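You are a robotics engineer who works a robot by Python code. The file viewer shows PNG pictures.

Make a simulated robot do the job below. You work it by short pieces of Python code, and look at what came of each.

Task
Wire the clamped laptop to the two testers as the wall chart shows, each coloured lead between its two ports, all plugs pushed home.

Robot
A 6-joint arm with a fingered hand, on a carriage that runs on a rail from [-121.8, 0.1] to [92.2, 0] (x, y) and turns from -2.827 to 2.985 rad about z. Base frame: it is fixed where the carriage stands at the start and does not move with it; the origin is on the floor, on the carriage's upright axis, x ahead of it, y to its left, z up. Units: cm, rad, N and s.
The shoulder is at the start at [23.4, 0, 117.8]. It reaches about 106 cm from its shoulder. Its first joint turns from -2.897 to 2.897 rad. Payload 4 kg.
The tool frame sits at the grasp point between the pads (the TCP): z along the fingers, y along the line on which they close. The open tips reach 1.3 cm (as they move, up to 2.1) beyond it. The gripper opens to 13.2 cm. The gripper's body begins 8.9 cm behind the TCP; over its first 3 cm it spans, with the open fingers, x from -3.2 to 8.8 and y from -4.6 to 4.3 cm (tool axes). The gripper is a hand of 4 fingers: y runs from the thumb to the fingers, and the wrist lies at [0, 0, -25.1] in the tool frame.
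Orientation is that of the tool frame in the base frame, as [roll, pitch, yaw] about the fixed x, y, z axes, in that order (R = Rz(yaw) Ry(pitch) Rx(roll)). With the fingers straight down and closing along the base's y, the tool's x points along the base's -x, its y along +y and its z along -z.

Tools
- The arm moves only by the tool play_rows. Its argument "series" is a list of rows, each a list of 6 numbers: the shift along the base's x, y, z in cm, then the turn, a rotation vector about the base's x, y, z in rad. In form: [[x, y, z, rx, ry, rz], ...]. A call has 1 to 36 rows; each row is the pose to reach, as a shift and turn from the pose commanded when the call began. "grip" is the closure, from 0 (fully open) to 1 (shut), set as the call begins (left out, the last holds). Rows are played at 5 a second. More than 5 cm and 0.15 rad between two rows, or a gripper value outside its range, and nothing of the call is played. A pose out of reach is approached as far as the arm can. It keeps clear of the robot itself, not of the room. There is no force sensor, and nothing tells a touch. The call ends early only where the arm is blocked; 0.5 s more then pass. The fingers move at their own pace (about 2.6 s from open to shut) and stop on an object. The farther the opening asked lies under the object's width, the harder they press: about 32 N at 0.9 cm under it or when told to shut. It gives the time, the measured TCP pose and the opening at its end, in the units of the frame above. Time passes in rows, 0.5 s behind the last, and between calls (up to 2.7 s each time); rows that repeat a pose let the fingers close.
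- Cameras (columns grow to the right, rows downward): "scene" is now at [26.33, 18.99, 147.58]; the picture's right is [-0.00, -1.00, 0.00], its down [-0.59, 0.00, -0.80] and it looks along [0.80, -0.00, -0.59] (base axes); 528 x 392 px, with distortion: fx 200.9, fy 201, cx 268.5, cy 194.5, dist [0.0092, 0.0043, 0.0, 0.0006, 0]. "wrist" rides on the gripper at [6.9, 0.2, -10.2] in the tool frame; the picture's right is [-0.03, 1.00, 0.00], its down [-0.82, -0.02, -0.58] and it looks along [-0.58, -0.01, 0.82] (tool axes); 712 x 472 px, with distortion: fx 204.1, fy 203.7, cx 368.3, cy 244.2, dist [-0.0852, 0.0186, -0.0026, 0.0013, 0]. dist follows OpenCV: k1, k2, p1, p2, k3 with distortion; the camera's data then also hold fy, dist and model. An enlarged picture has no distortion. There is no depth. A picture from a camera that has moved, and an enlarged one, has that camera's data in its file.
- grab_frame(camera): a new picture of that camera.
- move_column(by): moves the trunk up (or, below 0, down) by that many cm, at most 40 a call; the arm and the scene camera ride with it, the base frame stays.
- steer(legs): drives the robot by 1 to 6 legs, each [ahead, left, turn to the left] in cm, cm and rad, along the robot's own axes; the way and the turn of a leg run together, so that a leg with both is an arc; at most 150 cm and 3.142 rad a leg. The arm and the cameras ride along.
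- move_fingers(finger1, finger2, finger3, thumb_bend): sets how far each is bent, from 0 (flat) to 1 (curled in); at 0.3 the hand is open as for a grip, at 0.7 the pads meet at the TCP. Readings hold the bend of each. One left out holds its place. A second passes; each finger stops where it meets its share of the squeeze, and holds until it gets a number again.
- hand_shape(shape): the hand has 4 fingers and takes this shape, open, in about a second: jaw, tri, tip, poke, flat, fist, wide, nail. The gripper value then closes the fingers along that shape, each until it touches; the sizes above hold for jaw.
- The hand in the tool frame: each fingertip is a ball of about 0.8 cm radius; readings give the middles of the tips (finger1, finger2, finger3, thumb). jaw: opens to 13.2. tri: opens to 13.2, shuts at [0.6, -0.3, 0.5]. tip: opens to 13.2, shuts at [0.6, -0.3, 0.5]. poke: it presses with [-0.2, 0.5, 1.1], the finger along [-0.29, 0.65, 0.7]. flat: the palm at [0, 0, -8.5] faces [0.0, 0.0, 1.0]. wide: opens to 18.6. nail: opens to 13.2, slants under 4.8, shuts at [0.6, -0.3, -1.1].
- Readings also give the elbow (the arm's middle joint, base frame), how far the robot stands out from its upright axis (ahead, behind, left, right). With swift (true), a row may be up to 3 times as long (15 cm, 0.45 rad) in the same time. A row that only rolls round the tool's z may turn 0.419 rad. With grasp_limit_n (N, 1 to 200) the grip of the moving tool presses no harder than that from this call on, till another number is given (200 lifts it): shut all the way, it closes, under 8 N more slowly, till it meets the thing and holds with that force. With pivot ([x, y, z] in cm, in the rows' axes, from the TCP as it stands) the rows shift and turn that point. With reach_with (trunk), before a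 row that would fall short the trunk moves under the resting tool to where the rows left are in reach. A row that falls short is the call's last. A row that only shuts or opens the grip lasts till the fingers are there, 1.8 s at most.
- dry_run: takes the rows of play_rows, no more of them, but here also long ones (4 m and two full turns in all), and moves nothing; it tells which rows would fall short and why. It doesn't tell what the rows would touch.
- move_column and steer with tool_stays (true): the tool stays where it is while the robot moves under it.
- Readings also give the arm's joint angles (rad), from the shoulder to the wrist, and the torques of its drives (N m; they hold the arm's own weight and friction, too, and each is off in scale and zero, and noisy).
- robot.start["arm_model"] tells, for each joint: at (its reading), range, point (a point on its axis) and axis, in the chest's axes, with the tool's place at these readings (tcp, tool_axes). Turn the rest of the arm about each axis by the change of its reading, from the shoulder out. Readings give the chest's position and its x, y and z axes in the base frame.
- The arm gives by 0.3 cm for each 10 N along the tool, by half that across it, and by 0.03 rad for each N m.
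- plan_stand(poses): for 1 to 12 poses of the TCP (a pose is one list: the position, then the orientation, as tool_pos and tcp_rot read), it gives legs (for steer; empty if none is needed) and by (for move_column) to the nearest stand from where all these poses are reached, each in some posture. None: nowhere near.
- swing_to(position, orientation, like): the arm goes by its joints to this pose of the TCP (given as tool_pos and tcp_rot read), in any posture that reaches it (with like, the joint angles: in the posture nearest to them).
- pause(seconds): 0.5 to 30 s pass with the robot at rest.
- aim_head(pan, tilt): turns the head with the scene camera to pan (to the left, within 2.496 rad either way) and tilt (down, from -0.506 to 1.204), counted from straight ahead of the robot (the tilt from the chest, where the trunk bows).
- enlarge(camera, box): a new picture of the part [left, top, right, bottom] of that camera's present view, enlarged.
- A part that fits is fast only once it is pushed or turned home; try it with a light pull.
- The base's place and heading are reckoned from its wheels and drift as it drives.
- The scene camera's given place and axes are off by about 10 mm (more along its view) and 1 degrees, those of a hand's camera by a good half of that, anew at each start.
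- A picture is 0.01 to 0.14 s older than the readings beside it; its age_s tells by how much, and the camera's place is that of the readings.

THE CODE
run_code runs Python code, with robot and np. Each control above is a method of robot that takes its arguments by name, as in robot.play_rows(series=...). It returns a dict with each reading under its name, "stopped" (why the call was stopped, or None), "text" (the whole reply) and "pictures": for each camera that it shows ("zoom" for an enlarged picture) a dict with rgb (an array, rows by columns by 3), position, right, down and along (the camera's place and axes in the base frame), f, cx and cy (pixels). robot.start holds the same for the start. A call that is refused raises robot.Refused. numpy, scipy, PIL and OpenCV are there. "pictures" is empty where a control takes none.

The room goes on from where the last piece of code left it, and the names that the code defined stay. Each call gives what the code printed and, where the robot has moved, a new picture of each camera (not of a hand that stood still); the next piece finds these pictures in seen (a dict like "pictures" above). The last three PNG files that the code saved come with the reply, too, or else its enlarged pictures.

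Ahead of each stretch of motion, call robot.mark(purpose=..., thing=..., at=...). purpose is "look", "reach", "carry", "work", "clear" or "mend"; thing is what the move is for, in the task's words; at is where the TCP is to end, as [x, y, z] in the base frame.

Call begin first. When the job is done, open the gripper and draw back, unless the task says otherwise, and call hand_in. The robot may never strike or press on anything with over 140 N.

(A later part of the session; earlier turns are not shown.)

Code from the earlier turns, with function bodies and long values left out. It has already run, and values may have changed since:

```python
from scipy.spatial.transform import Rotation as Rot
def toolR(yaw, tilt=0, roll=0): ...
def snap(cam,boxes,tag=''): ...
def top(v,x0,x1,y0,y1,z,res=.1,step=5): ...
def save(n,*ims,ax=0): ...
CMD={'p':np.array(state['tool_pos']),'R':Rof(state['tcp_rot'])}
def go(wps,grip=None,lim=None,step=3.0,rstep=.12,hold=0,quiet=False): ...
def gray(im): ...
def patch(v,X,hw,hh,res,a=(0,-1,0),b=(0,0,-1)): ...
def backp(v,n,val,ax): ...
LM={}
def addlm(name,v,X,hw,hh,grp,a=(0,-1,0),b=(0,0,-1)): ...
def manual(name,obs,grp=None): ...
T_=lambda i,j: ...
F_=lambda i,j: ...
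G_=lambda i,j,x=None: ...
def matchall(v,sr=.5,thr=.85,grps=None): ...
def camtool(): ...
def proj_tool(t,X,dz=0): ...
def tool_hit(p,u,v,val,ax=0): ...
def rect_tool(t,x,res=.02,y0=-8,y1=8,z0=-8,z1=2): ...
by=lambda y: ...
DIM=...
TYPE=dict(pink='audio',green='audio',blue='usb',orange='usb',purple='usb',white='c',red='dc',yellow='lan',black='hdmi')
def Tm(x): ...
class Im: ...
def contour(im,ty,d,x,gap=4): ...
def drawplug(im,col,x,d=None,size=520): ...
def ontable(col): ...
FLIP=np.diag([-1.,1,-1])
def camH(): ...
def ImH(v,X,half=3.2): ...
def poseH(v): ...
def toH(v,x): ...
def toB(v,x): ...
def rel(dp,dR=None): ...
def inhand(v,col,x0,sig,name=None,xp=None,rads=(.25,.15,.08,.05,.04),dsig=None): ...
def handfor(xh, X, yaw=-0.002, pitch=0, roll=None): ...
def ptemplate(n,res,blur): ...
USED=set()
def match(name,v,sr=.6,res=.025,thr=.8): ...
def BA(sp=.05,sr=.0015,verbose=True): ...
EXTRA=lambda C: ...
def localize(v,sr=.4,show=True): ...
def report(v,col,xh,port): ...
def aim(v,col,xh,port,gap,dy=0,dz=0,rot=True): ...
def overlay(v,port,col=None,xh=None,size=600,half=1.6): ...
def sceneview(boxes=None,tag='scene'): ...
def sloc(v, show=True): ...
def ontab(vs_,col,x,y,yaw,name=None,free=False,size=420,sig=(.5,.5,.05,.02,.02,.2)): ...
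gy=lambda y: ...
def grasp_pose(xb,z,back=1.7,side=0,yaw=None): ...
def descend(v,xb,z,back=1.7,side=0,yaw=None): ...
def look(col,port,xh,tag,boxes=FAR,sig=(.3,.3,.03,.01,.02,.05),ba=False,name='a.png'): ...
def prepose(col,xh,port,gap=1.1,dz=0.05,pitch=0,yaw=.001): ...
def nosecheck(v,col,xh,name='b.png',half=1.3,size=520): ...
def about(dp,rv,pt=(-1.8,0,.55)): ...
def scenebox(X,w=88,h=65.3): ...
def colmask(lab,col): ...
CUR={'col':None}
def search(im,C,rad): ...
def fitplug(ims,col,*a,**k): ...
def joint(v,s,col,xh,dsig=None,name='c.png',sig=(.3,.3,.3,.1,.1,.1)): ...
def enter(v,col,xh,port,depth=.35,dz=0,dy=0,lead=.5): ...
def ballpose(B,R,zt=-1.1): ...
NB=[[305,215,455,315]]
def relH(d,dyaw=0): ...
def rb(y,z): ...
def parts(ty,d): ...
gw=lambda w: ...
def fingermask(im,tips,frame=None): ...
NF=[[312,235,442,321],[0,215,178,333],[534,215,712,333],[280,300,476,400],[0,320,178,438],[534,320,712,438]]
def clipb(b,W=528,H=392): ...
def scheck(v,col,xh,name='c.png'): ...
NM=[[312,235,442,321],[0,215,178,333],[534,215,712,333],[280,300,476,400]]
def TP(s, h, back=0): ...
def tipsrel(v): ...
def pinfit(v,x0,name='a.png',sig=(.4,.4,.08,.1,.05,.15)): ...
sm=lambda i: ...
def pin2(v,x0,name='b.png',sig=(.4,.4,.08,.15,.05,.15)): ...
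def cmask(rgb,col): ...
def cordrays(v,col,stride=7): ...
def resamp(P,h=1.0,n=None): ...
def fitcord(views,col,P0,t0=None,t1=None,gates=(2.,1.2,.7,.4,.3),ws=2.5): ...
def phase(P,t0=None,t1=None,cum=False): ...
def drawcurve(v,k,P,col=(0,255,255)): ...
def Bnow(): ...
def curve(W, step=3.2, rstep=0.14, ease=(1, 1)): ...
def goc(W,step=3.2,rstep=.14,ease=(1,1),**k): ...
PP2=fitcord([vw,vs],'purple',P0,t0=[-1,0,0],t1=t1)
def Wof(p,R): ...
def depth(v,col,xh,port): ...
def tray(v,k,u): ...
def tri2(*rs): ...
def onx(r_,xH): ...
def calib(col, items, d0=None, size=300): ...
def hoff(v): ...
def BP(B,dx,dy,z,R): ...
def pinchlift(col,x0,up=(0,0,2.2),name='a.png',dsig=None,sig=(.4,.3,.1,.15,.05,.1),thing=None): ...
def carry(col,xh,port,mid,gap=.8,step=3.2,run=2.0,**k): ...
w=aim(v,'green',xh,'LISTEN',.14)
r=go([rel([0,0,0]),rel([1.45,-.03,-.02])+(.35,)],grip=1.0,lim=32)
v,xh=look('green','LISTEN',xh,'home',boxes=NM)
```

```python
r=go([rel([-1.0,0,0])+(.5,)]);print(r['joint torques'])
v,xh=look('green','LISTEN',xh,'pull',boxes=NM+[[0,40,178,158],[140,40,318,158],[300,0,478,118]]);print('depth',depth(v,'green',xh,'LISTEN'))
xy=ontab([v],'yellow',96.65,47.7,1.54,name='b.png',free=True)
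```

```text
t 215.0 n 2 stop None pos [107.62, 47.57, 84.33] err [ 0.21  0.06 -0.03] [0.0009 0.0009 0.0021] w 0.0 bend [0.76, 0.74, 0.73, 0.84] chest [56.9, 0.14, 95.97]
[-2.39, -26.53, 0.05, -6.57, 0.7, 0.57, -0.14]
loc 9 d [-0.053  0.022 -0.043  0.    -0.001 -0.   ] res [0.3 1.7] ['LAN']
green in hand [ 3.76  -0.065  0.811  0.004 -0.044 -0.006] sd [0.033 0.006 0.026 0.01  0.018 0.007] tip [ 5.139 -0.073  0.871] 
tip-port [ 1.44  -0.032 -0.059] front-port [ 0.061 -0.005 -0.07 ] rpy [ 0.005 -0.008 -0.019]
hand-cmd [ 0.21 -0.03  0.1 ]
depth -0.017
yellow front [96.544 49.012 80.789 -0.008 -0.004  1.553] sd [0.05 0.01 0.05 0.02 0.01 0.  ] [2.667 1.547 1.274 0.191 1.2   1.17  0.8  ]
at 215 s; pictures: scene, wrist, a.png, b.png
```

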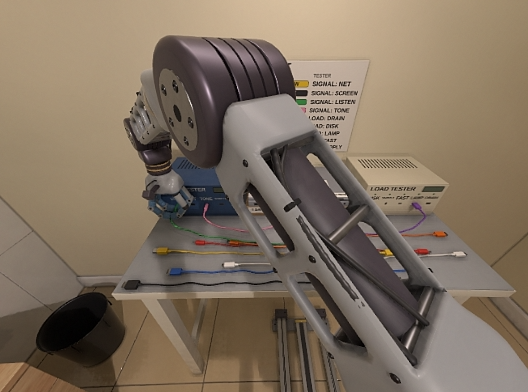

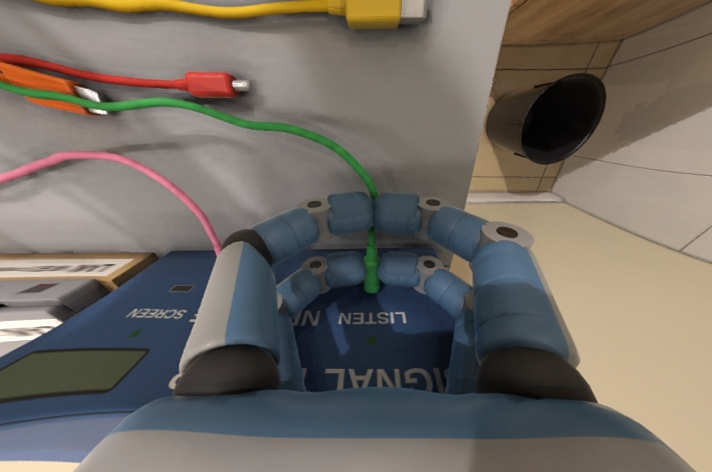

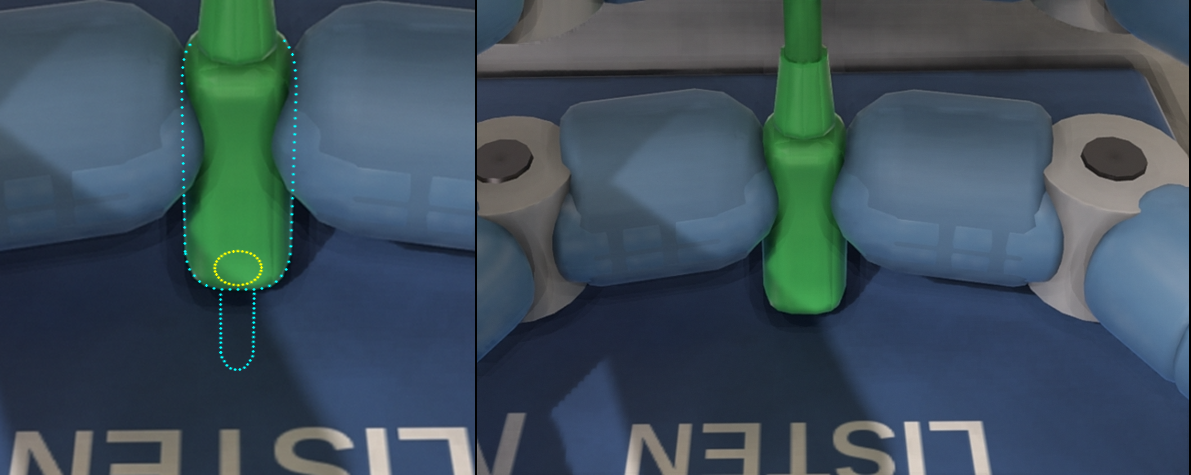

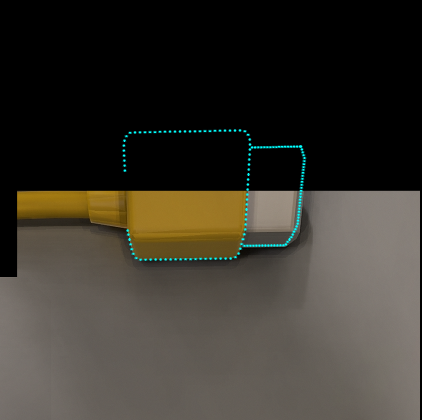

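```python
USED.add('LISTEN');CUR['nonose']=False
def letgo(thing,w=2.2,dx=.2):
    robot.mark(purpose='clear',thing=thing,at=(CMD['p']+[-.5,0,3]).tolist())
    return go([rel([dx,0,0])],grip=gw(w),hold=2)
def away():
    w0=Wof(CMD['p'],CMD['R']);return [w0,[w0[0]-.5,w0[1],w0[2]+2.0,*w0[3:]]]
letgo('green lead, tester plug',1.7)
robot.mark(purpose='reach',thing='green lead, laptop plug',at=[97.8,-3.5,80])
r=goc(away()+[[103,40,91,-.15],[99,15,90.5,-1.0],[97.8,-3,87,-1.48],[97.8,-5,85,-1.5]],step=4.4)
v=snap('wrist',[[290,150,468,268],[0,215,178,333],[534,215,712,333]],'greenR pre');localize(v)
sv=sceneview();sloc(sv,show=False)
save('a.png',top(sv,84,113,-38,54,80.35,res=.08,step=5));save('b.png',v['tiles'][0]['rgb'])
```

```text
t 216.1 n 3 stop None pos [107.55, 47.54, 84.19] err [-0.06  0.03 -0.17] [-0.0003  0.0009  0.0002] w 1.84 bend [0.7, 0.7, 0.7, 0.54] chest [56.87, 0.17, 95.97]
t 219.9 n 16 stop None pos [97.51, -3.36, 83.89] err [-0.16 -0.16 -0.01] [-0.0011  0.0015 -0.0006] w 1.8 bend [0.71, 0.7, 0.7, 0.55] chest [56.87, 0.17, 95.97]
loc 4 d [-0.003  0.034  0.033  0.    -0.001  0.   ] res [0.4 0.4] ['TYPEC']
at 220 s; pictures: scene, wrist, a.png, b.png
```

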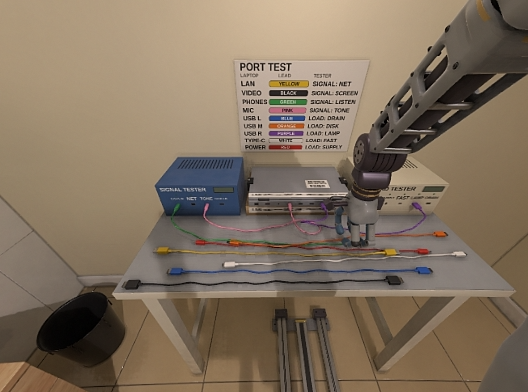

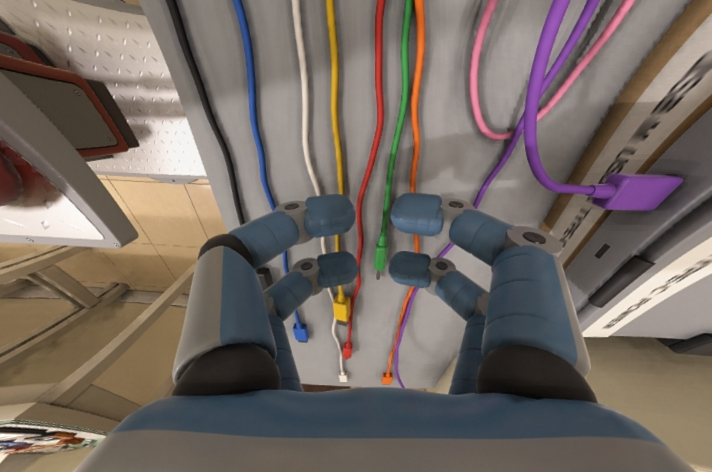

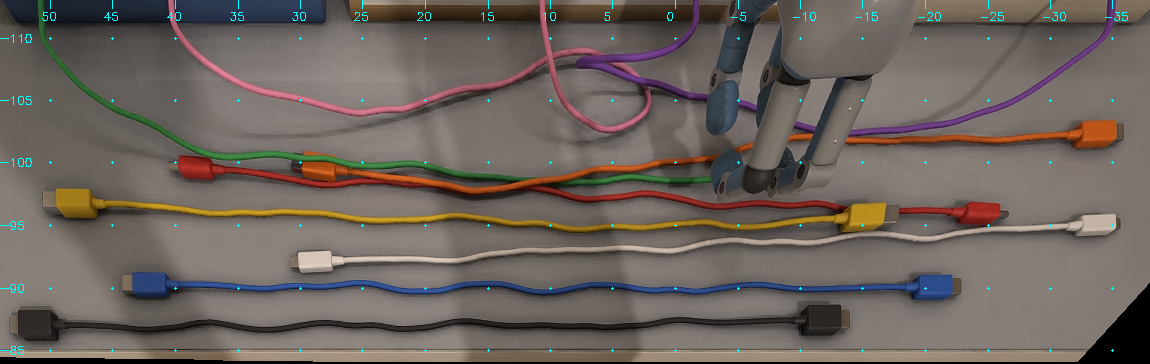

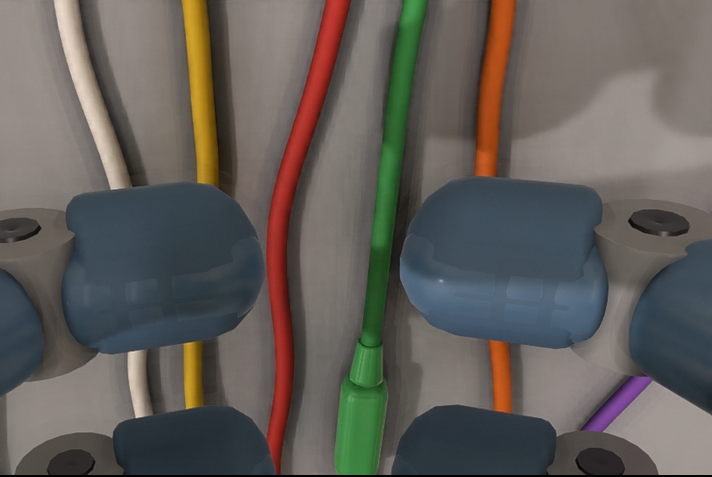

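```python
v2=snap('wrist',[[320,205,450,291],[290,150,468,268],[0,215,178,333],[534,215,712,333]],'greenR pre');localize(v2)
xg=ontab([v2],'green',98.6,-6.4,-1.55,name='b.png')
save('a.png',top(v2,93,105,-12,2,80.35,res=.02,step=1),top(sv,95,105,20,40,80.8,res=.03,step=2),ax=1)
```

```text
loc 4 d [-0.003  0.034  0.033  0.    -0.001  0.   ] res [0.4 0.4] ['TYPEC']
green front [98.69  -7.769 80.65   0.001  0.001 -1.412] sd [0.01 0.05 0.05 0.02 0.01 0.  ]
at 220 s; pictures: b.png, a.png
```

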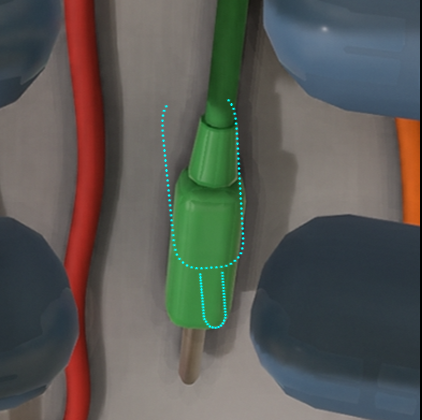

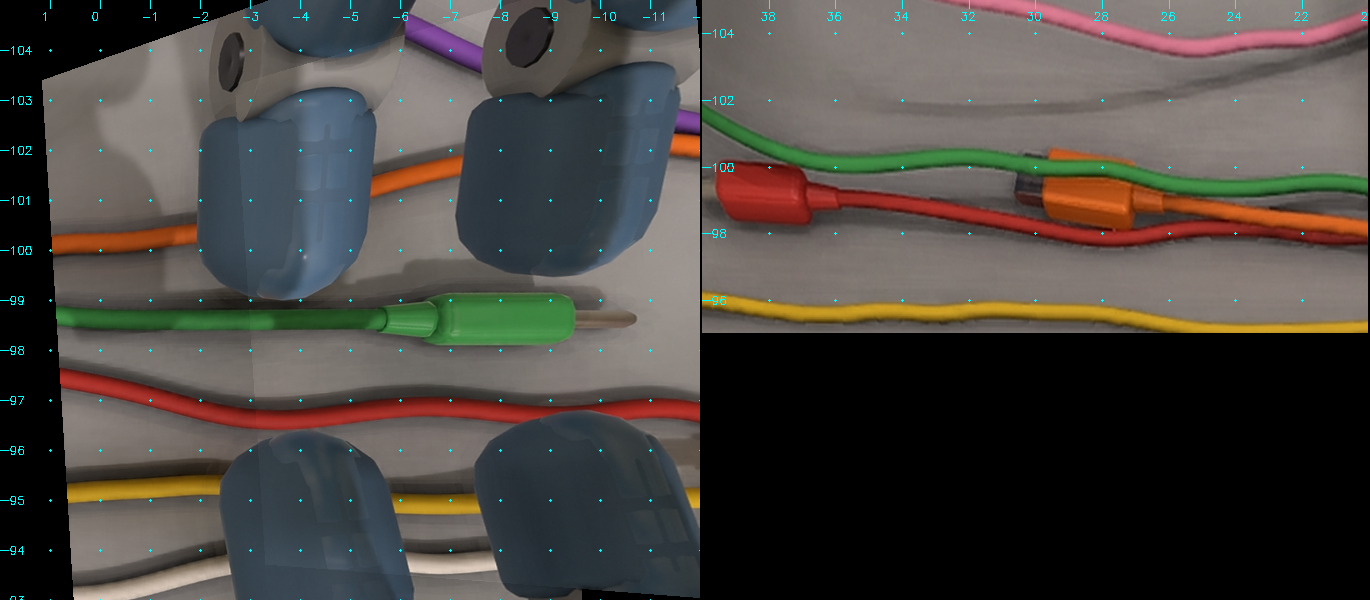

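```python
xg=ontab([v2],'green',98.55,-7.75,-1.57,name='b.png')
u=np.array([np.cos(xg[5]),np.sin(xg[5]),0]);B=xg[:3]-1.9*u;o=hoff(v2);print(B,o);Rg=toolR(xg[5]-.1,-.05)
assert abs(xg[1]+9.05)<.4 and abs(xg[5]+1.57)<.1
r=go([BP(B+o,0,0,82.6,Rg)+(1.3,),BP(B+o,.1,0,81.45,Rg)+(.7,),BP(B+o,.72,0,81.15,Rg)+(.4,),BP(B+o,.75,0,80.85,Rg)+(.4,)],grip=gw(1.35),lim=9)
print(r['joint torques'],r['fingertips'])
v=snap('wrist',NB+[[305,160,455,260]],'greenR down');v['d']=np.zeros(6);print((poseH(v)[0]-CMD['p']).round(2))
save('a.png',v['tiles'][0]['rgb'],v['tiles'][1]['rgb'],ax=1)
```

```text
green front [98.596 -9.01  80.606  0.013 -0.011 -1.572] sd [0.01 0.04 0.04 0.02 0.01 0.  ] 
[98.59772531 -7.11037944 80.60648975] [0.06421953 0.22340755 0.        ]
t 221.9 n 8 stop None pos [99.5, -4.99, 79.94] err [-0.1   0.05  0.1 ] [-0.0028  0.0019  0.0034] w 1.34 bend [0.72, 0.72, 0.71, 0.56] chest [56.86, 0.17, 95.97]
[-0.98, -15.73, 0.18, -4.19, -0.04, -0.02, -0.08] [[1.81, 1.35, -1.07], [-1.75, 1.37, -1.06], [-1.78, -1.46, -1.07], [1.8, -1.47, -1.06]]
[-0.11 -0.06  0.12]
at 222 s; pictures: scene, wrist, b.png, a.png
```

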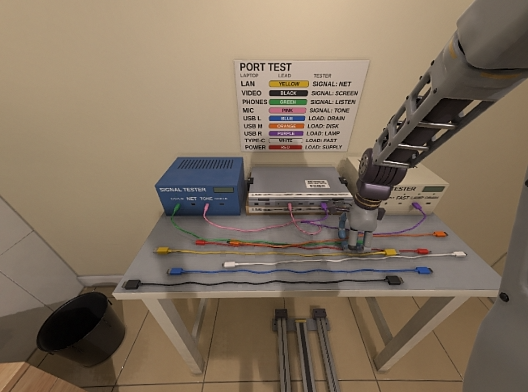

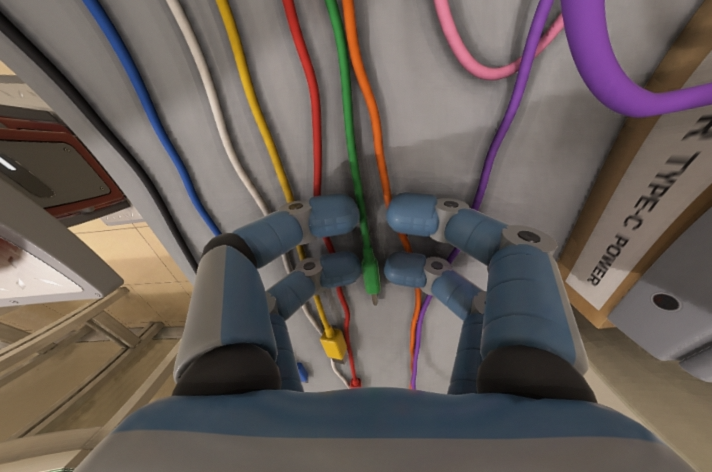

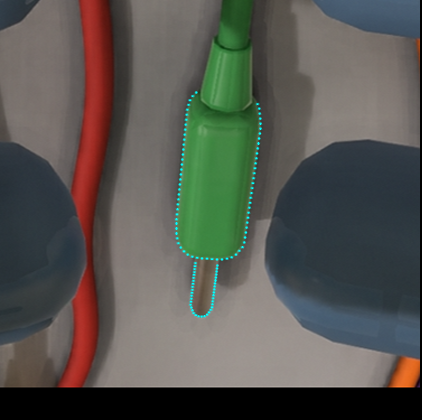

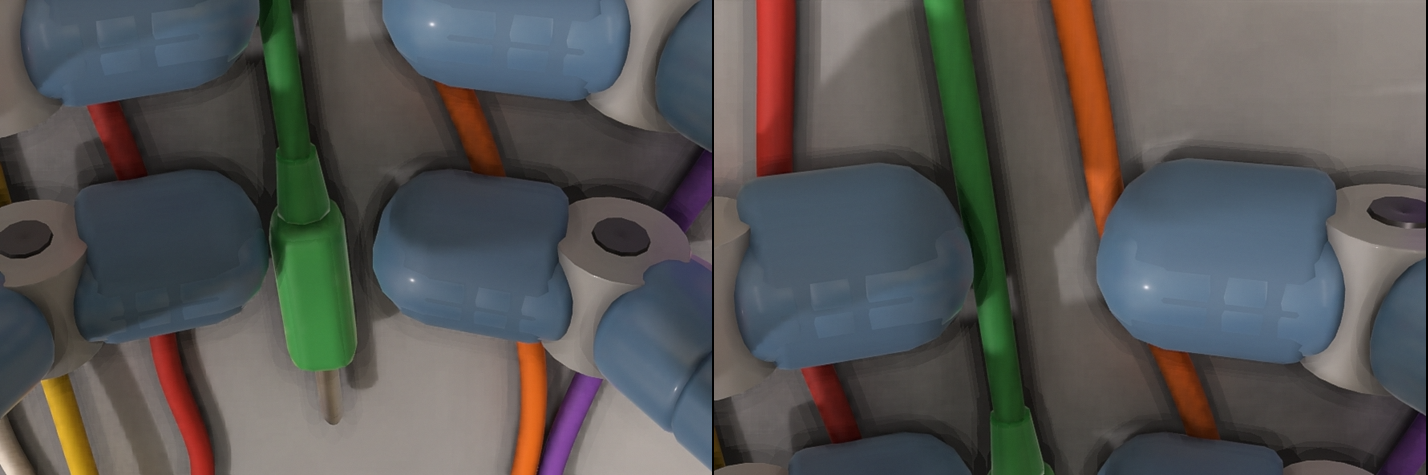

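```python
robot.mark(purpose='carry',thing='green lead, laptop plug',at=[105.3,15.1,84.5])
v,xh=pinchlift('green',[3.85,0,.7,0,-.08,.05],up=(0,.2,2.3))
```

```text
t 223.6 n 3 stop None pos [99.51, -4.99, 79.9] err [-0.09  0.05  0.06] [-0.0028  0.0019  0.0034] w 0.01 bend [0.73, 0.73, 0.73, 0.84] chest [56.87, 0.17, 95.97]
t 224.8 n 3 stop None pos [99.4, -4.76, 82.12] err [-0.2   0.08 -0.02] [-0.0028  0.0019  0.0054] w 0.01 bend [0.73, 0.73, 0.74, 0.84] chest [56.87, 0.17, 95.97]
[[1.79, 1.11, -1.1], [-1.8, 1.01, -1.08], [-1.75, -1.13, -1.1], [1.77, -0.23, -1.13]]
green in hand [ 4.007 -0.102  0.729  0.006 -0.07  -0.068] sd [0.052 0.002 0.044 0.031 0.006 0.003] tip [ 5.381 -0.196  0.826]
at 225 s; pictures: scene, wrist, a.png
```

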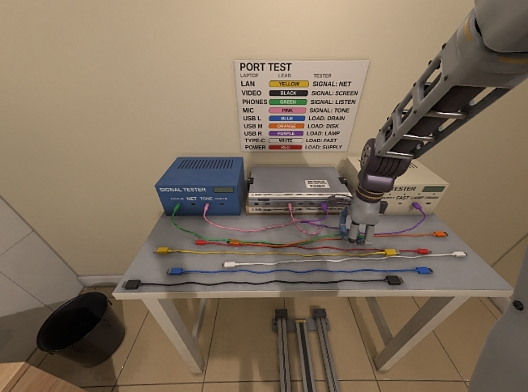

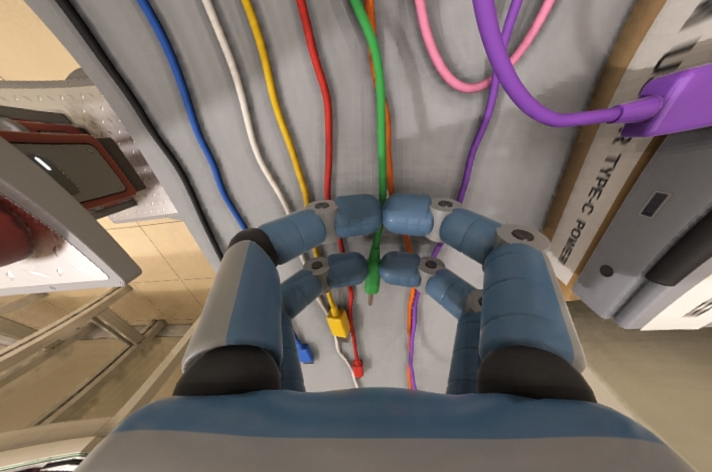

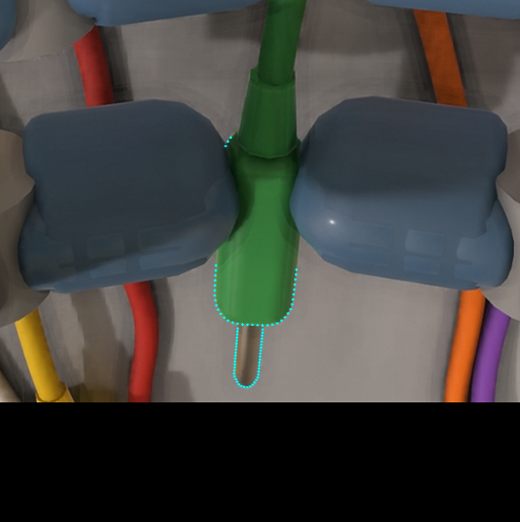

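```python
def prepose(col,xh,port,gap=1.1,dz=0.05,pitch=0,yaw=.001,roll=None):
    ty=TYPE[col];n=DIM[ty][4];u=Rot.from_euler('xyz',[0,pitch,yaw]).as_matrix()[:,0]
    return handfor(xh,LM[port]['X']+[-gap,0,dz]-u*n,yaw=yaw,pitch=pitch,roll=roll if roll is not None else (None if ty in('audio','dc') else 0))
def Wof(p,R):
    e=Rot.from_matrix(R@FLIP).as_euler('yxz');return [*(p+R@np.array([-1.8,0,-1.1])),e[2],-e[0],e[1]]
pp,Rp=prepose('green',xh,'PHONES',gap=.8,roll=-.2);we=Wof(pp,Rp);print(np.round(we,3),np.abs(toolR(*we[3:])-Rp).max())
w0=Wof(CMD['p'],CMD['R'])
r=goc([w0,[99.8,-3,86.8,-1.35,-.05],[100.5,5,89.3,-.8,-.05],[102,12.5,88.8,-.2,-.06,-.1],[we[0]-2.2,we[1],we[2]+.5,*we[3:]],we])
v,xh=look('green','PHONES',xh,'pre',boxes=NF)
```

```text
[106.966  15.209  85.794   0.071  -0.084  -0.201] 5.551115123125783e-16
t 228.5 n 16 stop None pos [104.98, 14.8, 84.82] err [-0.12 -0.09 -0.05] [-0.0001  0.0018  0.0008] w 0.01 bend [0.73, 0.73, 0.74, 0.84] chest [56.87, 0.17, 95.97]
loc 21 d [ 0.011  0.145 -0.016 -0.    -0.003  0.   ] res [0.4 1.1] ['SCREEN', 'VIDEO', 'PHONES', 'POWER', 'DISK', 'SUPPLY', 'FAST']
green in hand [ 4.018 -0.075  0.734  0.006 -0.079 -0.061] sd [0.03  0.003 0.025 0.01  0.006 0.003] tip [ 5.391 -0.158  0.843] 
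tip-port [-0.876 -0.042 -0.06 ] front-port [-2.256 -0.054 -0.07 ] rpy [-0.2   -0.007  0.009]
hand-cmd [-0.09 -0.08 -0.11]
at 229 s; pictures: scene, wrist, a.png
```

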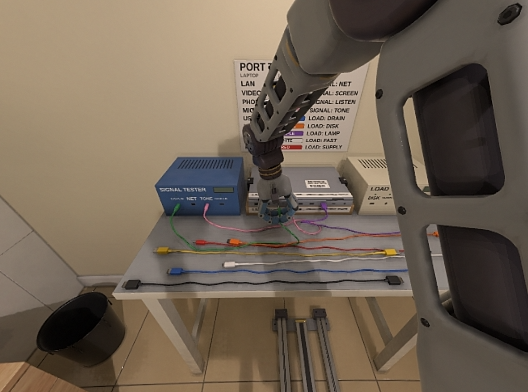

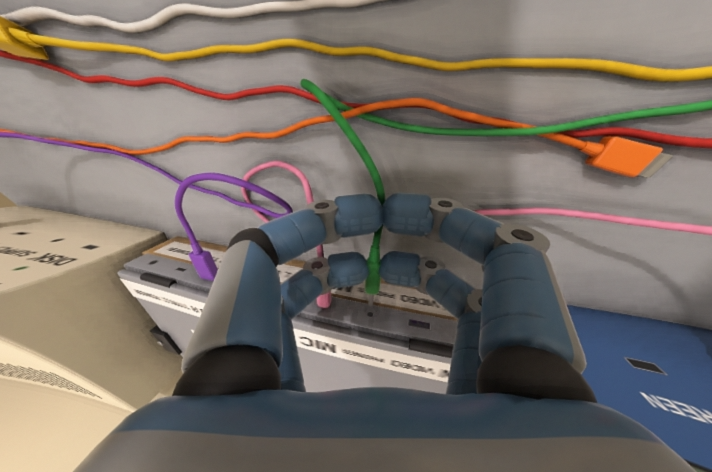

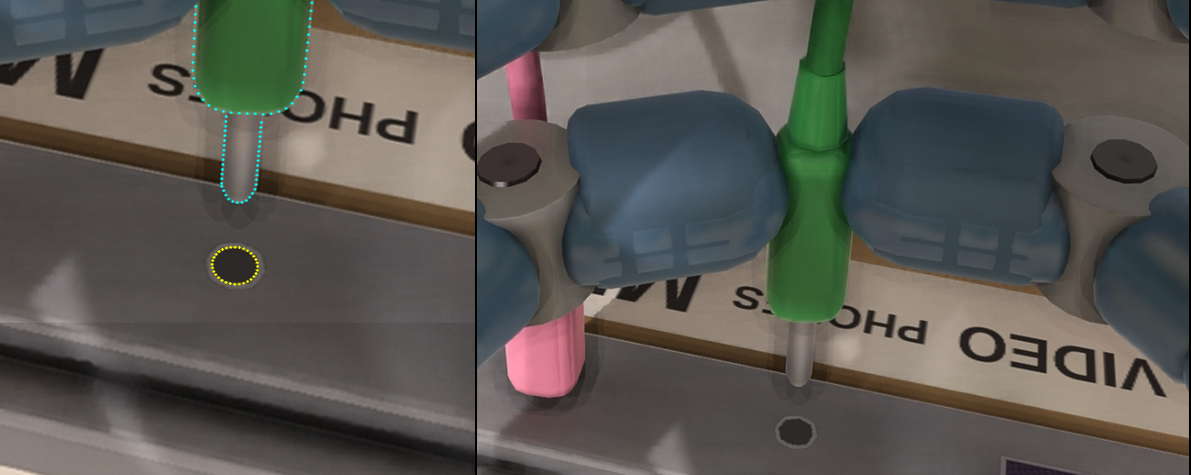

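```python
robot.mark(purpose='work',thing='green lead into laptop PHONES',at=(CMD['p']+[2.2,0,0]).tolist())
w=aim(v,'green',xh,'PHONES',.14,dz=-.04);r=go([w+(.45,)]);print(r['joint torques'])
v,xh=look('green','PHONES',xh,'near',boxes=NM)
```

```text
t 229.2 n 2 stop None pos [105.67, 14.8, 84.9] err [-0.16 -0.17 -0.03] [-0.0016  0.0048  0.    ] w 0.01 bend [0.73, 0.73, 0.74, 0.84] chest [56.88, 0.17, 95.96]
[-0.62, -21.63, 0.24, -6.63, -0.07, 0.19, -0.12]
loc 18 d [-0.072 -0.082  0.031  0.001 -0.001  0.   ] res [0.3 1.8] ['VIDEO', 'POWER', 'DISK', 'SUPPLY', 'FAST']
green in hand [ 4.007 -0.076  0.745  0.006 -0.079 -0.061] sd [0.029 0.003 0.025 0.01  0.006 0.003] tip [ 5.38  -0.16   0.853] 
tip-port [-0.23  -0.027  0.13 ] front-port [-1.61  -0.028  0.134] rpy [-0.2    0.003  0.001]
hand-cmd [-0.17 -0.1   0.06]
at 229 s; pictures: scene, wrist, a.png
```

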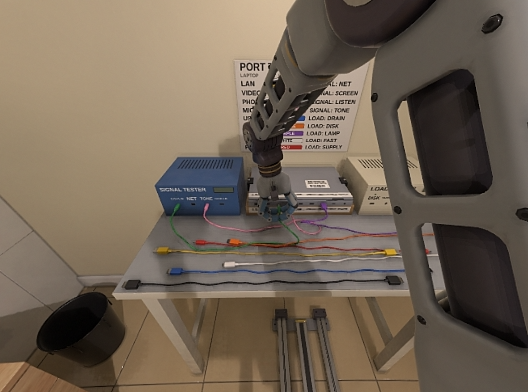

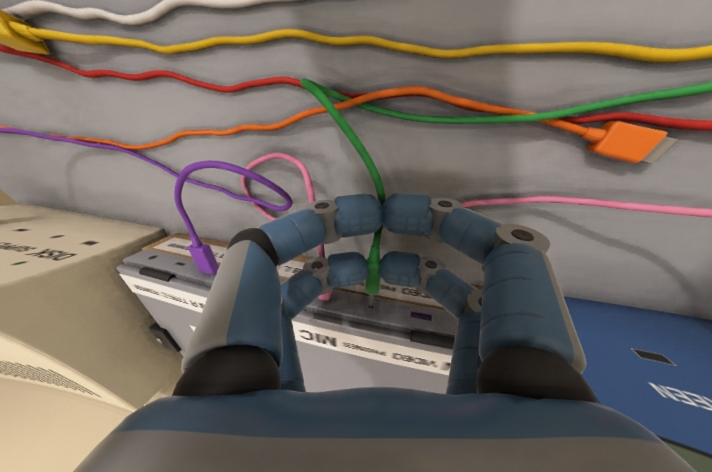

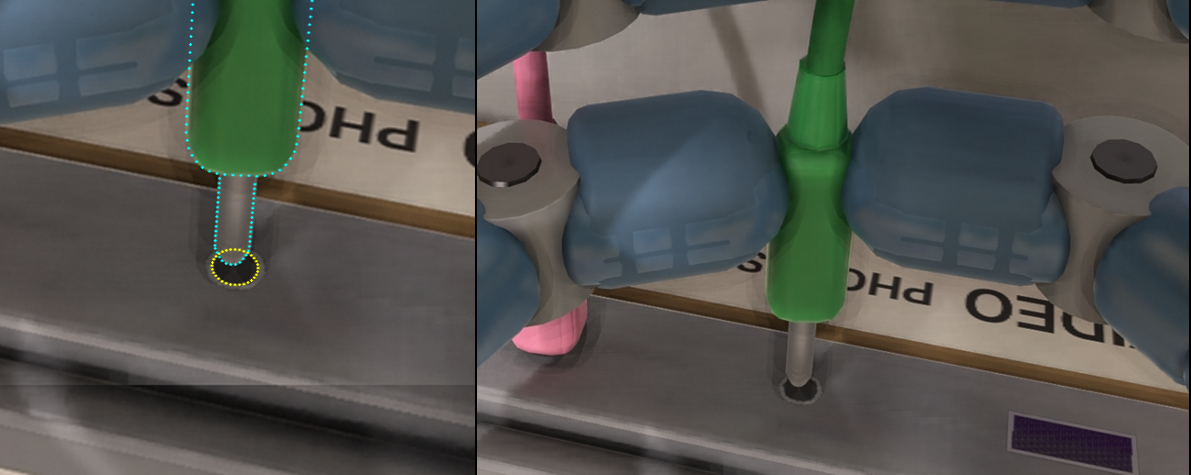

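```python
r=go([rel([.1,.03,-.13])+(.3,),rel([.95,.04,-.15])+(.35,)]);print(r['joint torques'])
CUR['nonose']=True
v,xh=look('green','PHONES',xh,'enter',boxes=NM);print('depth',depth(v,'green',xh,'PHONES'))
```

```text
t 230.4 n 4 stop None pos [106.46, 14.84, 84.77] err [-0.32 -0.17 -0.01] [-0.0016  0.0048  0.    ] w 0.01 bend [0.73, 0.73, 0.74, 0.84] chest [56.86, 0.17, 95.97]
[-0.33, -21.51, 0.28, -7.95, -0.44, -0.63, -0.07]
loc 15 d [ 0.137  0.005  0.073  0.    -0.001 -0.002] res [0.5 1.8] ['VIDEO', 'POWER', 'DISK', 'SUPPLY']
green in hand [ 3.901 -0.13   0.746  0.004 -0.072 -0.095] sd [0.032 0.005 0.026 0.01  0.017 0.007] tip [ 5.272 -0.261  0.846] 
tip-port [ 0.634 -0.016  0.045] front-port [-0.745  0.032  0.05 ] rpy [-0.204  0.003 -0.034]
hand-cmd [-0.15 -0.02  0.1 ]
depth -0.69
at 230 s; pictures: scene, wrist, a.png
```

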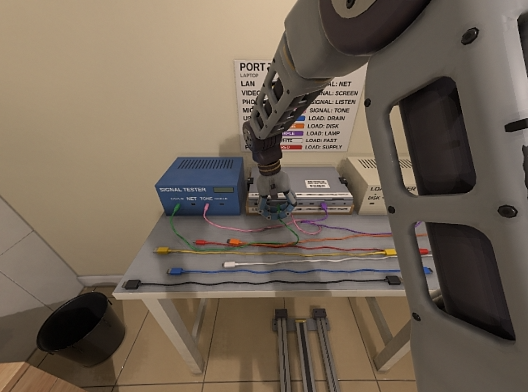

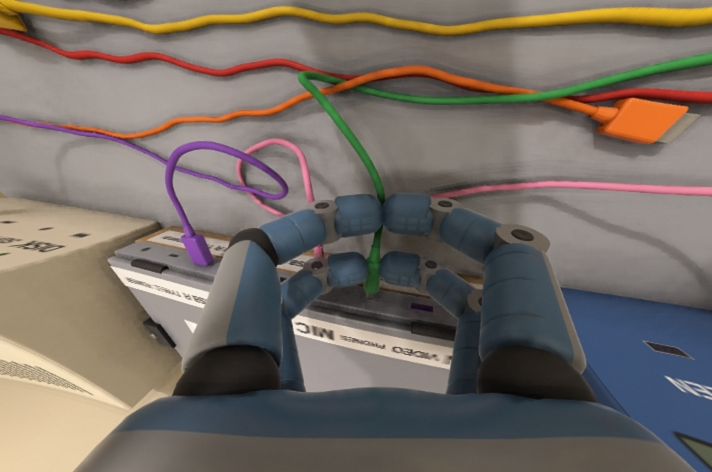

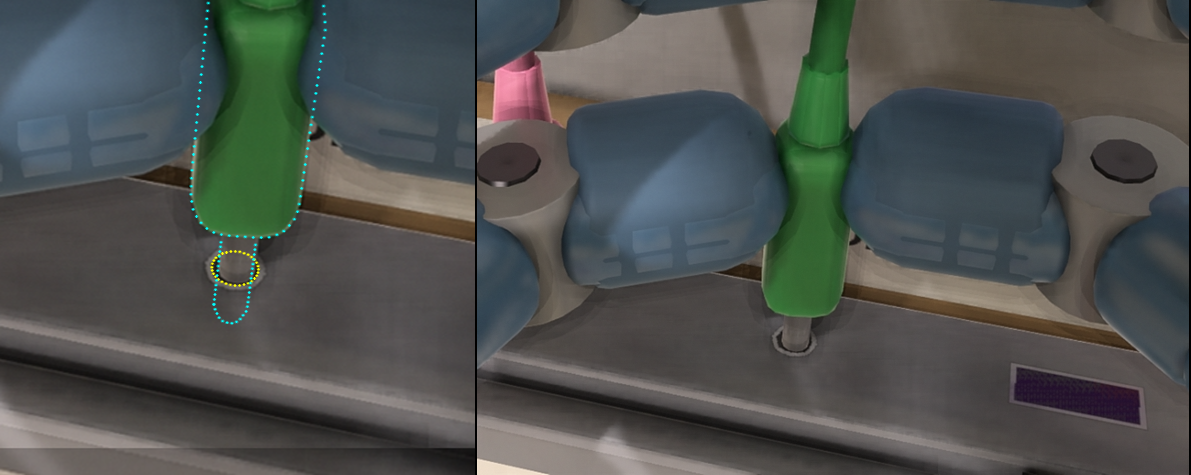

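```python
r=go([rel([0,-.04,-.02]),rel([1.45,-.08,-.05])+(.35,)],grip=1.0,lim=32);print(r['joint torques'],r['fingertips'])
v,xh=look('green','PHONES',xh,'home',boxes=NM);print('depth',depth(v,'green',xh,'PHONES'))
```

```text
t 231.8 n 6 stop None pos [107.38, 14.87, 84.62] err [-0.85 -0.06 -0.11] [-0.0047  0.0076 -0.0057] w 0.01 bend [0.73, 0.74, 0.74, 0.83] chest [56.73, 0.12, 96.0]
[1.15, -23.52, 0.21, -14.46, -1.81, -4.07, -0.24] [[1.81, 1.13, -1.14], [-1.75, 0.94, -1.12], [-1.8, -1.0, -1.13], [1.85, -0.25, -1.11]]
loc 14 d [ 0.032  0.03   0.195  0.001  0.001 -0.   ] res [0.3 1.1] ['TYPEC', 'POWER', 'DISK', 'SUPPLY']
green in hand [ 3.935 -0.064  0.751  0.003 -0.071 -0.072] sd [0.034 0.012 0.029 0.01  0.02  0.024] tip [ 5.308 -0.163  0.849] 
tip-port [ 1.506 -0.062 -0.122] front-port [ 0.127 -0.041 -0.108] rpy [-0.205  0.011 -0.015]
hand-cmd [-0.76 -0.07  0.02]
depth 0.008
at 232 s; pictures: scene, wrist, a.png
```

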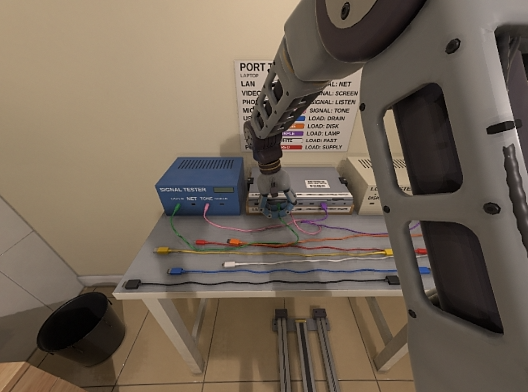

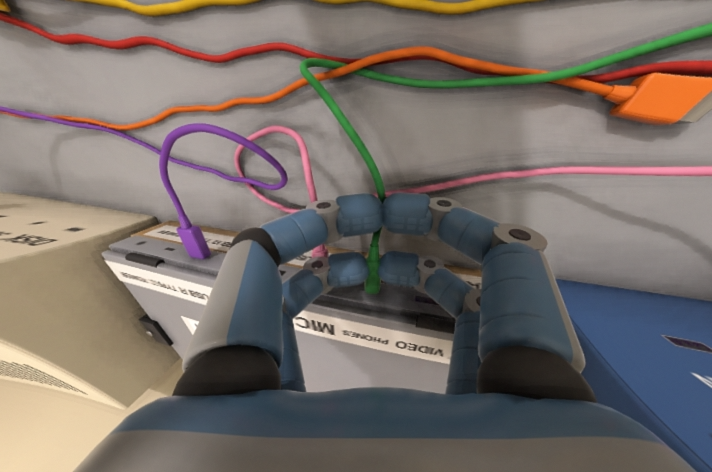

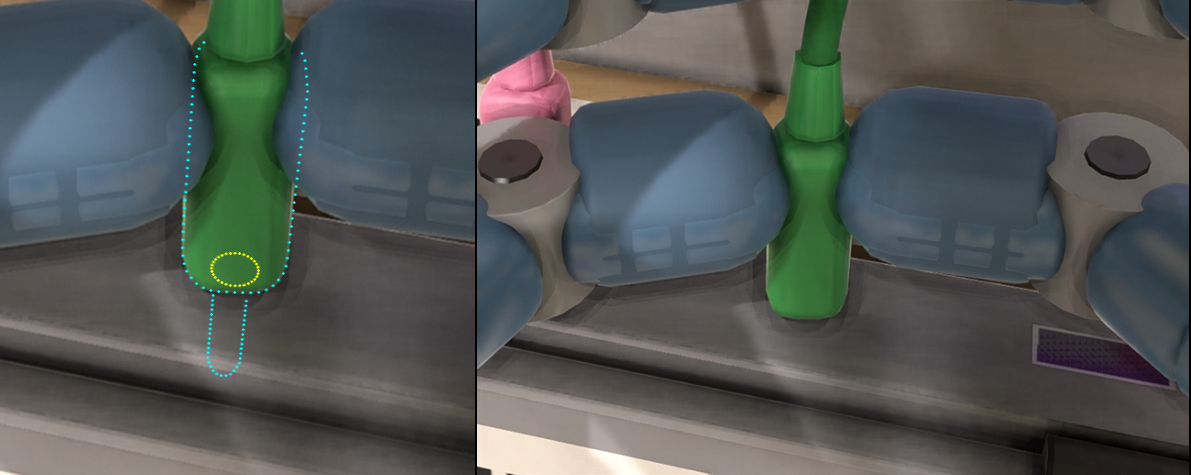

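```python
r=go([rel([-1.0,0,0])+(.5,)]);print(r['joint torques'])
v,xh=look('green','PHONES',xh,'pull',boxes=NM+[[534,40,712,158],[380,20,558,138],[230,20,408,138]]);print('depth',depth(v,'green',xh,'PHONES'))
sv=sceneview();sloc(sv,show=False)
save('b.png',top(sv,90,112,-4,44,80.35,res=.045,step=2))
```

```text
t 232.7 n 2 stop None pos [107.4, 14.91, 84.72] err [ 0.17 -0.02 -0.01] [ 0.0006  0.0018 -0.0032] w 0.01 bend [0.73, 0.74, 0.74, 0.83] chest [56.85, 0.02, 95.91]
[-1.71, -21.8, 0.18, -4.21, 0.38, 1.32, -0.11]
loc 14 d [ 0.013 -0.021 -0.075  0.001 -0.    -0.001] res [0.3 1.4] ['TYPEC', 'POWER', 'DISK', 'SUPPLY']
green in hand [ 3.921 -0.056  0.757  0.003 -0.071 -0.041] sd [0.033 0.007 0.027 0.01  0.018 0.011] tip [ 5.296 -0.113  0.854] 
tip-port [ 1.442  0.004 -0.038] front-port [ 0.062 -0.018 -0.022] rpy [-0.2    0.012  0.016]
hand-cmd [ 0.19 -0.06  0.07]
depth 0.038
at 233 s; pictures: scene, wrist, a.png, b.png
```

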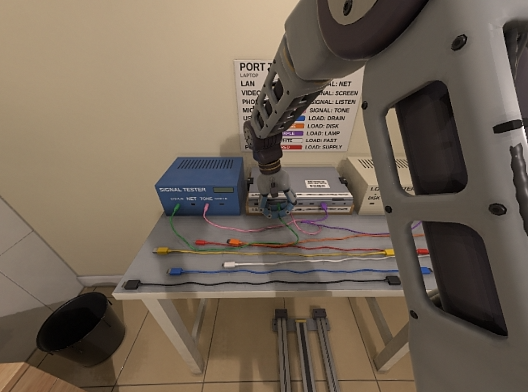

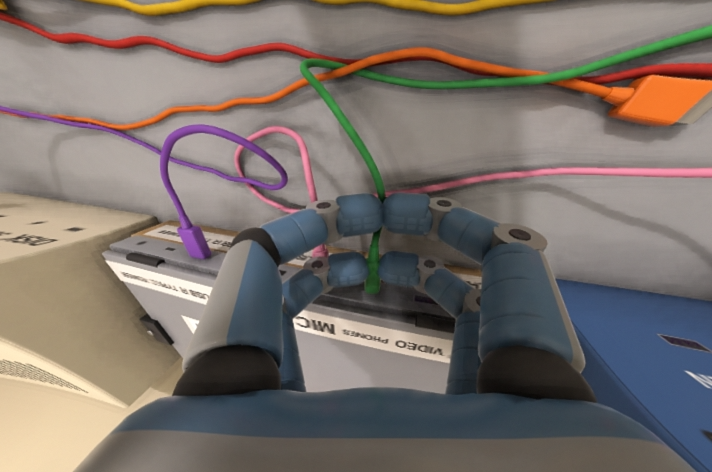

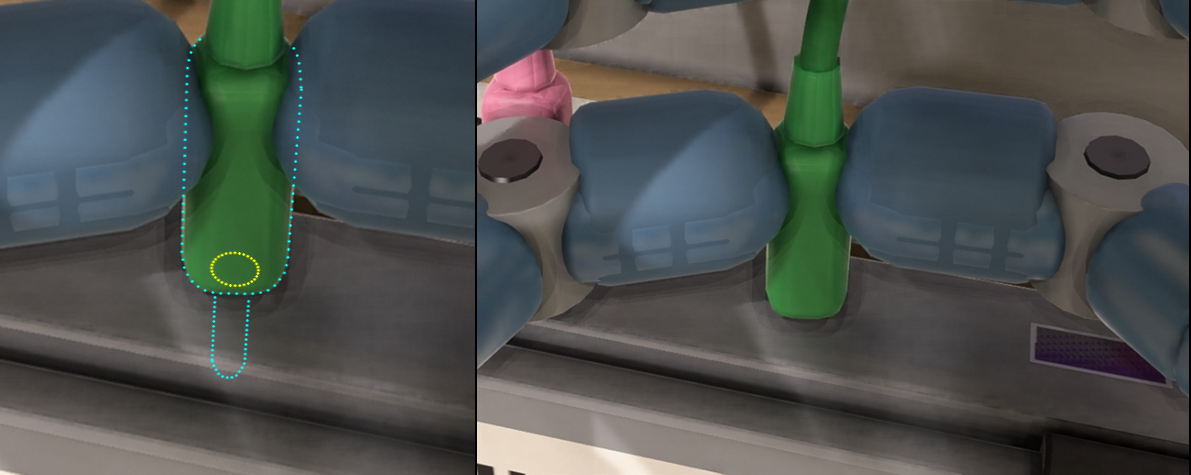

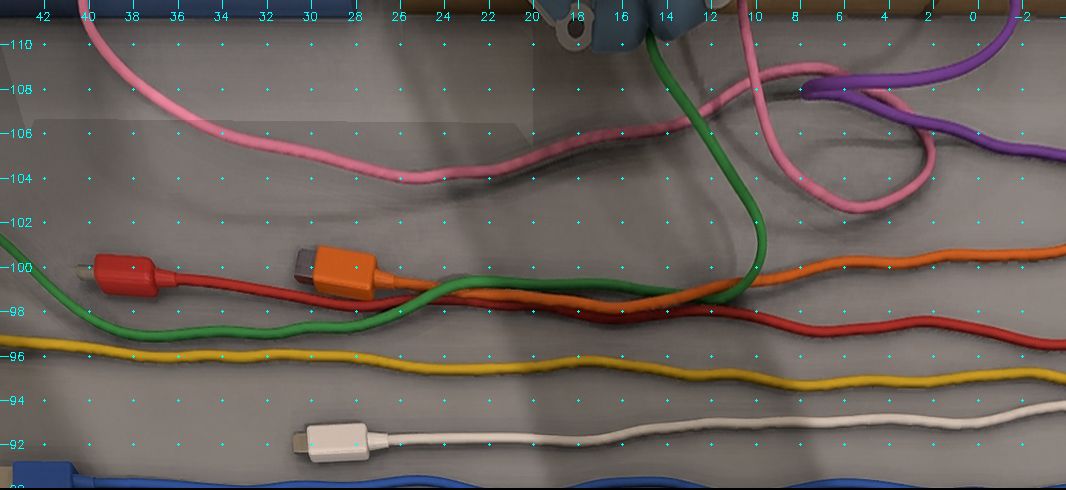

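```python
USED.add('PHONES');CUR['nonose']=False
letgo('green lead, laptop plug',1.8)
robot.mark(purpose='reach',thing='orange lead, tester plug',at=[101,-31,80])
r=goc(away()+[[105,8,91,-.3,0,-.05],[102.5,-18,91,-1.35],[102.3,-31,89,-1.85],[102.3,-32.7,86.8,-1.88]],step=4.4)
v=snap('wrist',[[320,205,450,291],[290,150,468,268],[534,215,712,333],[534,100,712,218]],'orangeR pre');localize(v)
sv=snap('scene',[scenebox([102,-30,81]),scenebox([111,-18,85]),scenebox([111,18,85]),scenebox([111,40,85])],'scene');sloc(sv,show=False)
save('b.png',top(v,96,108,-38,-24,80.6,res=.025,step=1))
```

```text
t 233.8 n 3 stop None pos [107.32, 15.01, 84.62] err [-0.11  0.08 -0.11] [-0.0025  0.0027  0.0001] w 1.72 bend [0.7, 0.7, 0.7, 0.54] chest [56.82, 0.03, 95.92]
t 238.1 n 18 stop None pos [102.51, -30.94, 85.84] err [-0.34  0.05  0.14] [0.002  0.0031 0.0064] w 1.87 bend [0.7, 0.7, 0.7, 0.55] chest [56.82, 0.03, 95.92]
loc 4 d [-0.051 -0.026 -0.071 -0.    -0.    -0.001] res [0.5 0.8] []
at 238 s; pictures: scene, wrist, b.png
```

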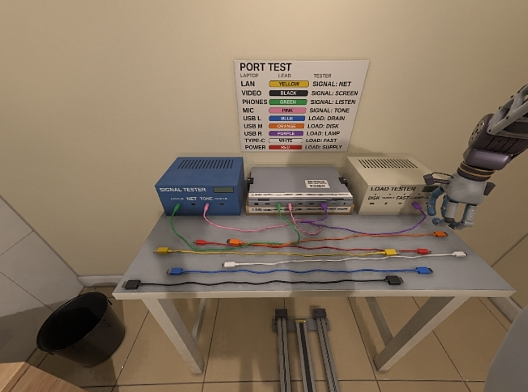

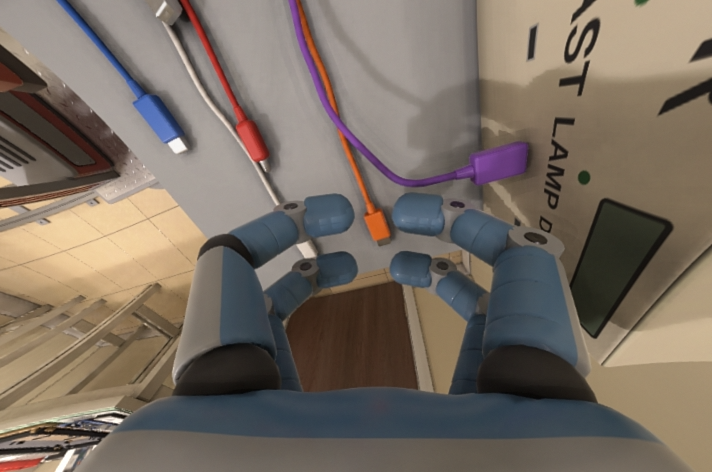

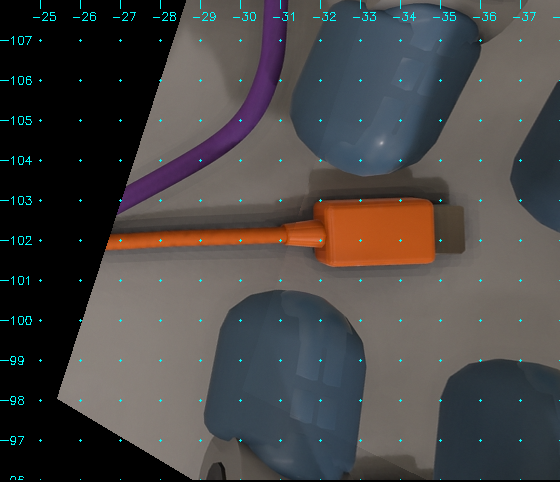

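```python
xo=ontab([v],'orange',102.25,-33.3,-1.55,name='a.png')
def handpts(p,R,w):
    ty=.8+w/2;RH=R@FLIP;out=[]
    for sx in(1.8,-1.8):
        for sy in(1,-1):
            J=np.array([[sx,sy*ty,1.1],[sx,sy*(ty+2.1),1.8],[sx,sy*(ty*.75+3.95),4.3],[sx,sy*3.4,8.9]])
            for a,b in zip(J[:-1],J[1:]): out+=[a+(b-a)*t for t in np.linspace(0,1,8)]
    return np.array(out)@RH.T+p
def clear(p,R,w,X):
    d=np.linalg.norm(handpts(p,R,w)[:,None]-np.array(X)[None],axis=2);i,j=np.unravel_index(d.argmin(),d.shape);return round(d.min()-1.0,2),np.round(X[j],1)
Pl=LM['LAMP']['X'];cord=resamp(PP2[:12],.3);body=np.array([Pl+[-a,b,c] for a in np.linspace(0,2.6,6) for b in(-.79,.79) for c in(-.49,.49)]+[Pl+[-a,-.33,0] for a in(2.8,3.2,3.6)])
u=np.array([np.cos(xo[5]),np.sin(xo[5]),0]);B=xo[:3]-1.9*u;o=hoff(v);print(B,o)
for dx,dy,z,yw in((0,-.15,86,-1.92),(0,-.15,85,-1.92),(0,-.15,84,-1.92),(0,-.15,83,-1.92),(0,-.15,82,-1.92),(-.2,-.1,81.5,-1.9),(-1,0,81.2,-1.78),(-1.6,0,80.9,-1.72),(-2,0,83,-1.72),(-3,0,86,-1.72)):
    p,R=BP(B,dx,dy,z,toolR(yw));print(dx,z,clear(p,R,2.2,cord),clear(p,R,2.2,body))
```

```text
orange front [102.277 -34.606  80.616  -0.019  -0.007  -1.533] sd [0.01 0.02 0.03 0.01 0.01 0.  ] 
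[102.20626429 -32.70717592  80.61612004] [0.36007899 0.04516073 0.        ]
0 86 (np.float64(0.63), array([105.7, -28.8,  85.1])) (np.float64(1.02), array([108.7, -29.9,  85.7]))
0 85 (np.float64(0.36), array([106. , -28.9,  85.1])) (np.float64(0.53), array([107.7, -29.5,  85.2]))
0 84 (np.float64(0.66), array([106.5, -29.1,  85.2])) (np.float64(0.46), array([108.7, -29.9,  85.7]))
0 83 (np.float64(0.94), array([107.7, -29.2,  85.2])) (np.float64(0.37), array([108.7, -29.9,  85.7]))
0 82 (np.float64(1.19), array([107.7, -29.2,  85.2])) (np.float64(0.37), array([108.7, -29.9,  84.7]))
-0.2 81.5 (np.float64(0.91), array([107.7, -29.2,  85.2])) (np.float64(0.28), array([108.7, -29.9,  84.7]))
-1 81.2 (np.float64(0.11), array([107.1, -29.2,  85.2])) (np.float64(0.1), array([107.7, -29.5,  85.2]))
-1.6 80.9 (np.float64(-0.06), array([106.2, -29. ,  85.2])) (np.float64(0.66), array([107.7, -29.5,  85.2]))
-2 83 (np.float64(0.03), array([106. , -28.9,  85.1])) (np.float64(0.98), array([107.7, -29.5,  85.2]))
-3 86 (np.float64(1.48), array([104.9, -28.4,  85. ])) (np.float64(3.25), array([107.7, -29.5,  85.2]))
at 238 s; pictures: a.png
```

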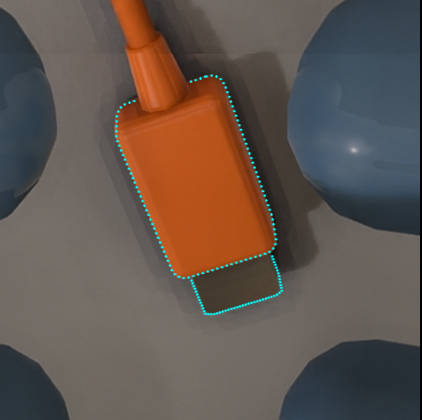

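```python
Bo=B+o*.7
r=go([BP(Bo,0,-.15,85,toolR(-1.91))+(1.6,),BP(Bo,0,-.15,82.4,toolR(-1.9))+(1.4,),BP(Bo,-.15,-.1,81.45,toolR(-1.88))+(.9,),BP(Bo,-1.1,0,81.2,toolR(-1.77))+(.55,),BP(Bo,-1.7,0,80.85,toolR(-1.72))+(.45,)],grip=gw(2.45),lim=9)
print(r['joint torques'],r['fingertips'])
v=snap('wrist',NB+[[305,160,455,260]],'orangeR down');v['d']=np.zeros(6);print((poseH(v)[0]-CMD['p']).round(2))
save('a.png',v['tiles'][0]['rgb'],v['tiles'][1]['rgb'],ax=1)
```

```text
t 240.6 n 11 stop None pos [100.88, -31.05, 79.74] err [-0.15 -0.15 -0.01] [ 0.0057 -0.0025  0.0014] w 2.3 bend [0.68, 0.68, 0.68, 0.52] chest [56.82, 0.03, 95.92]
[0.08, -19.78, 0.27, -5.33, -0.3, 0.29, -0.06] [[1.76, 1.99, -1.16], [-1.74, 2.12, -1.16], [-1.84, -2.05, -1.17], [1.73, -2.04, -1.01]]
[-0.11 -0.27  0.07]
at 241 s; pictures: scene, wrist, a.png
```

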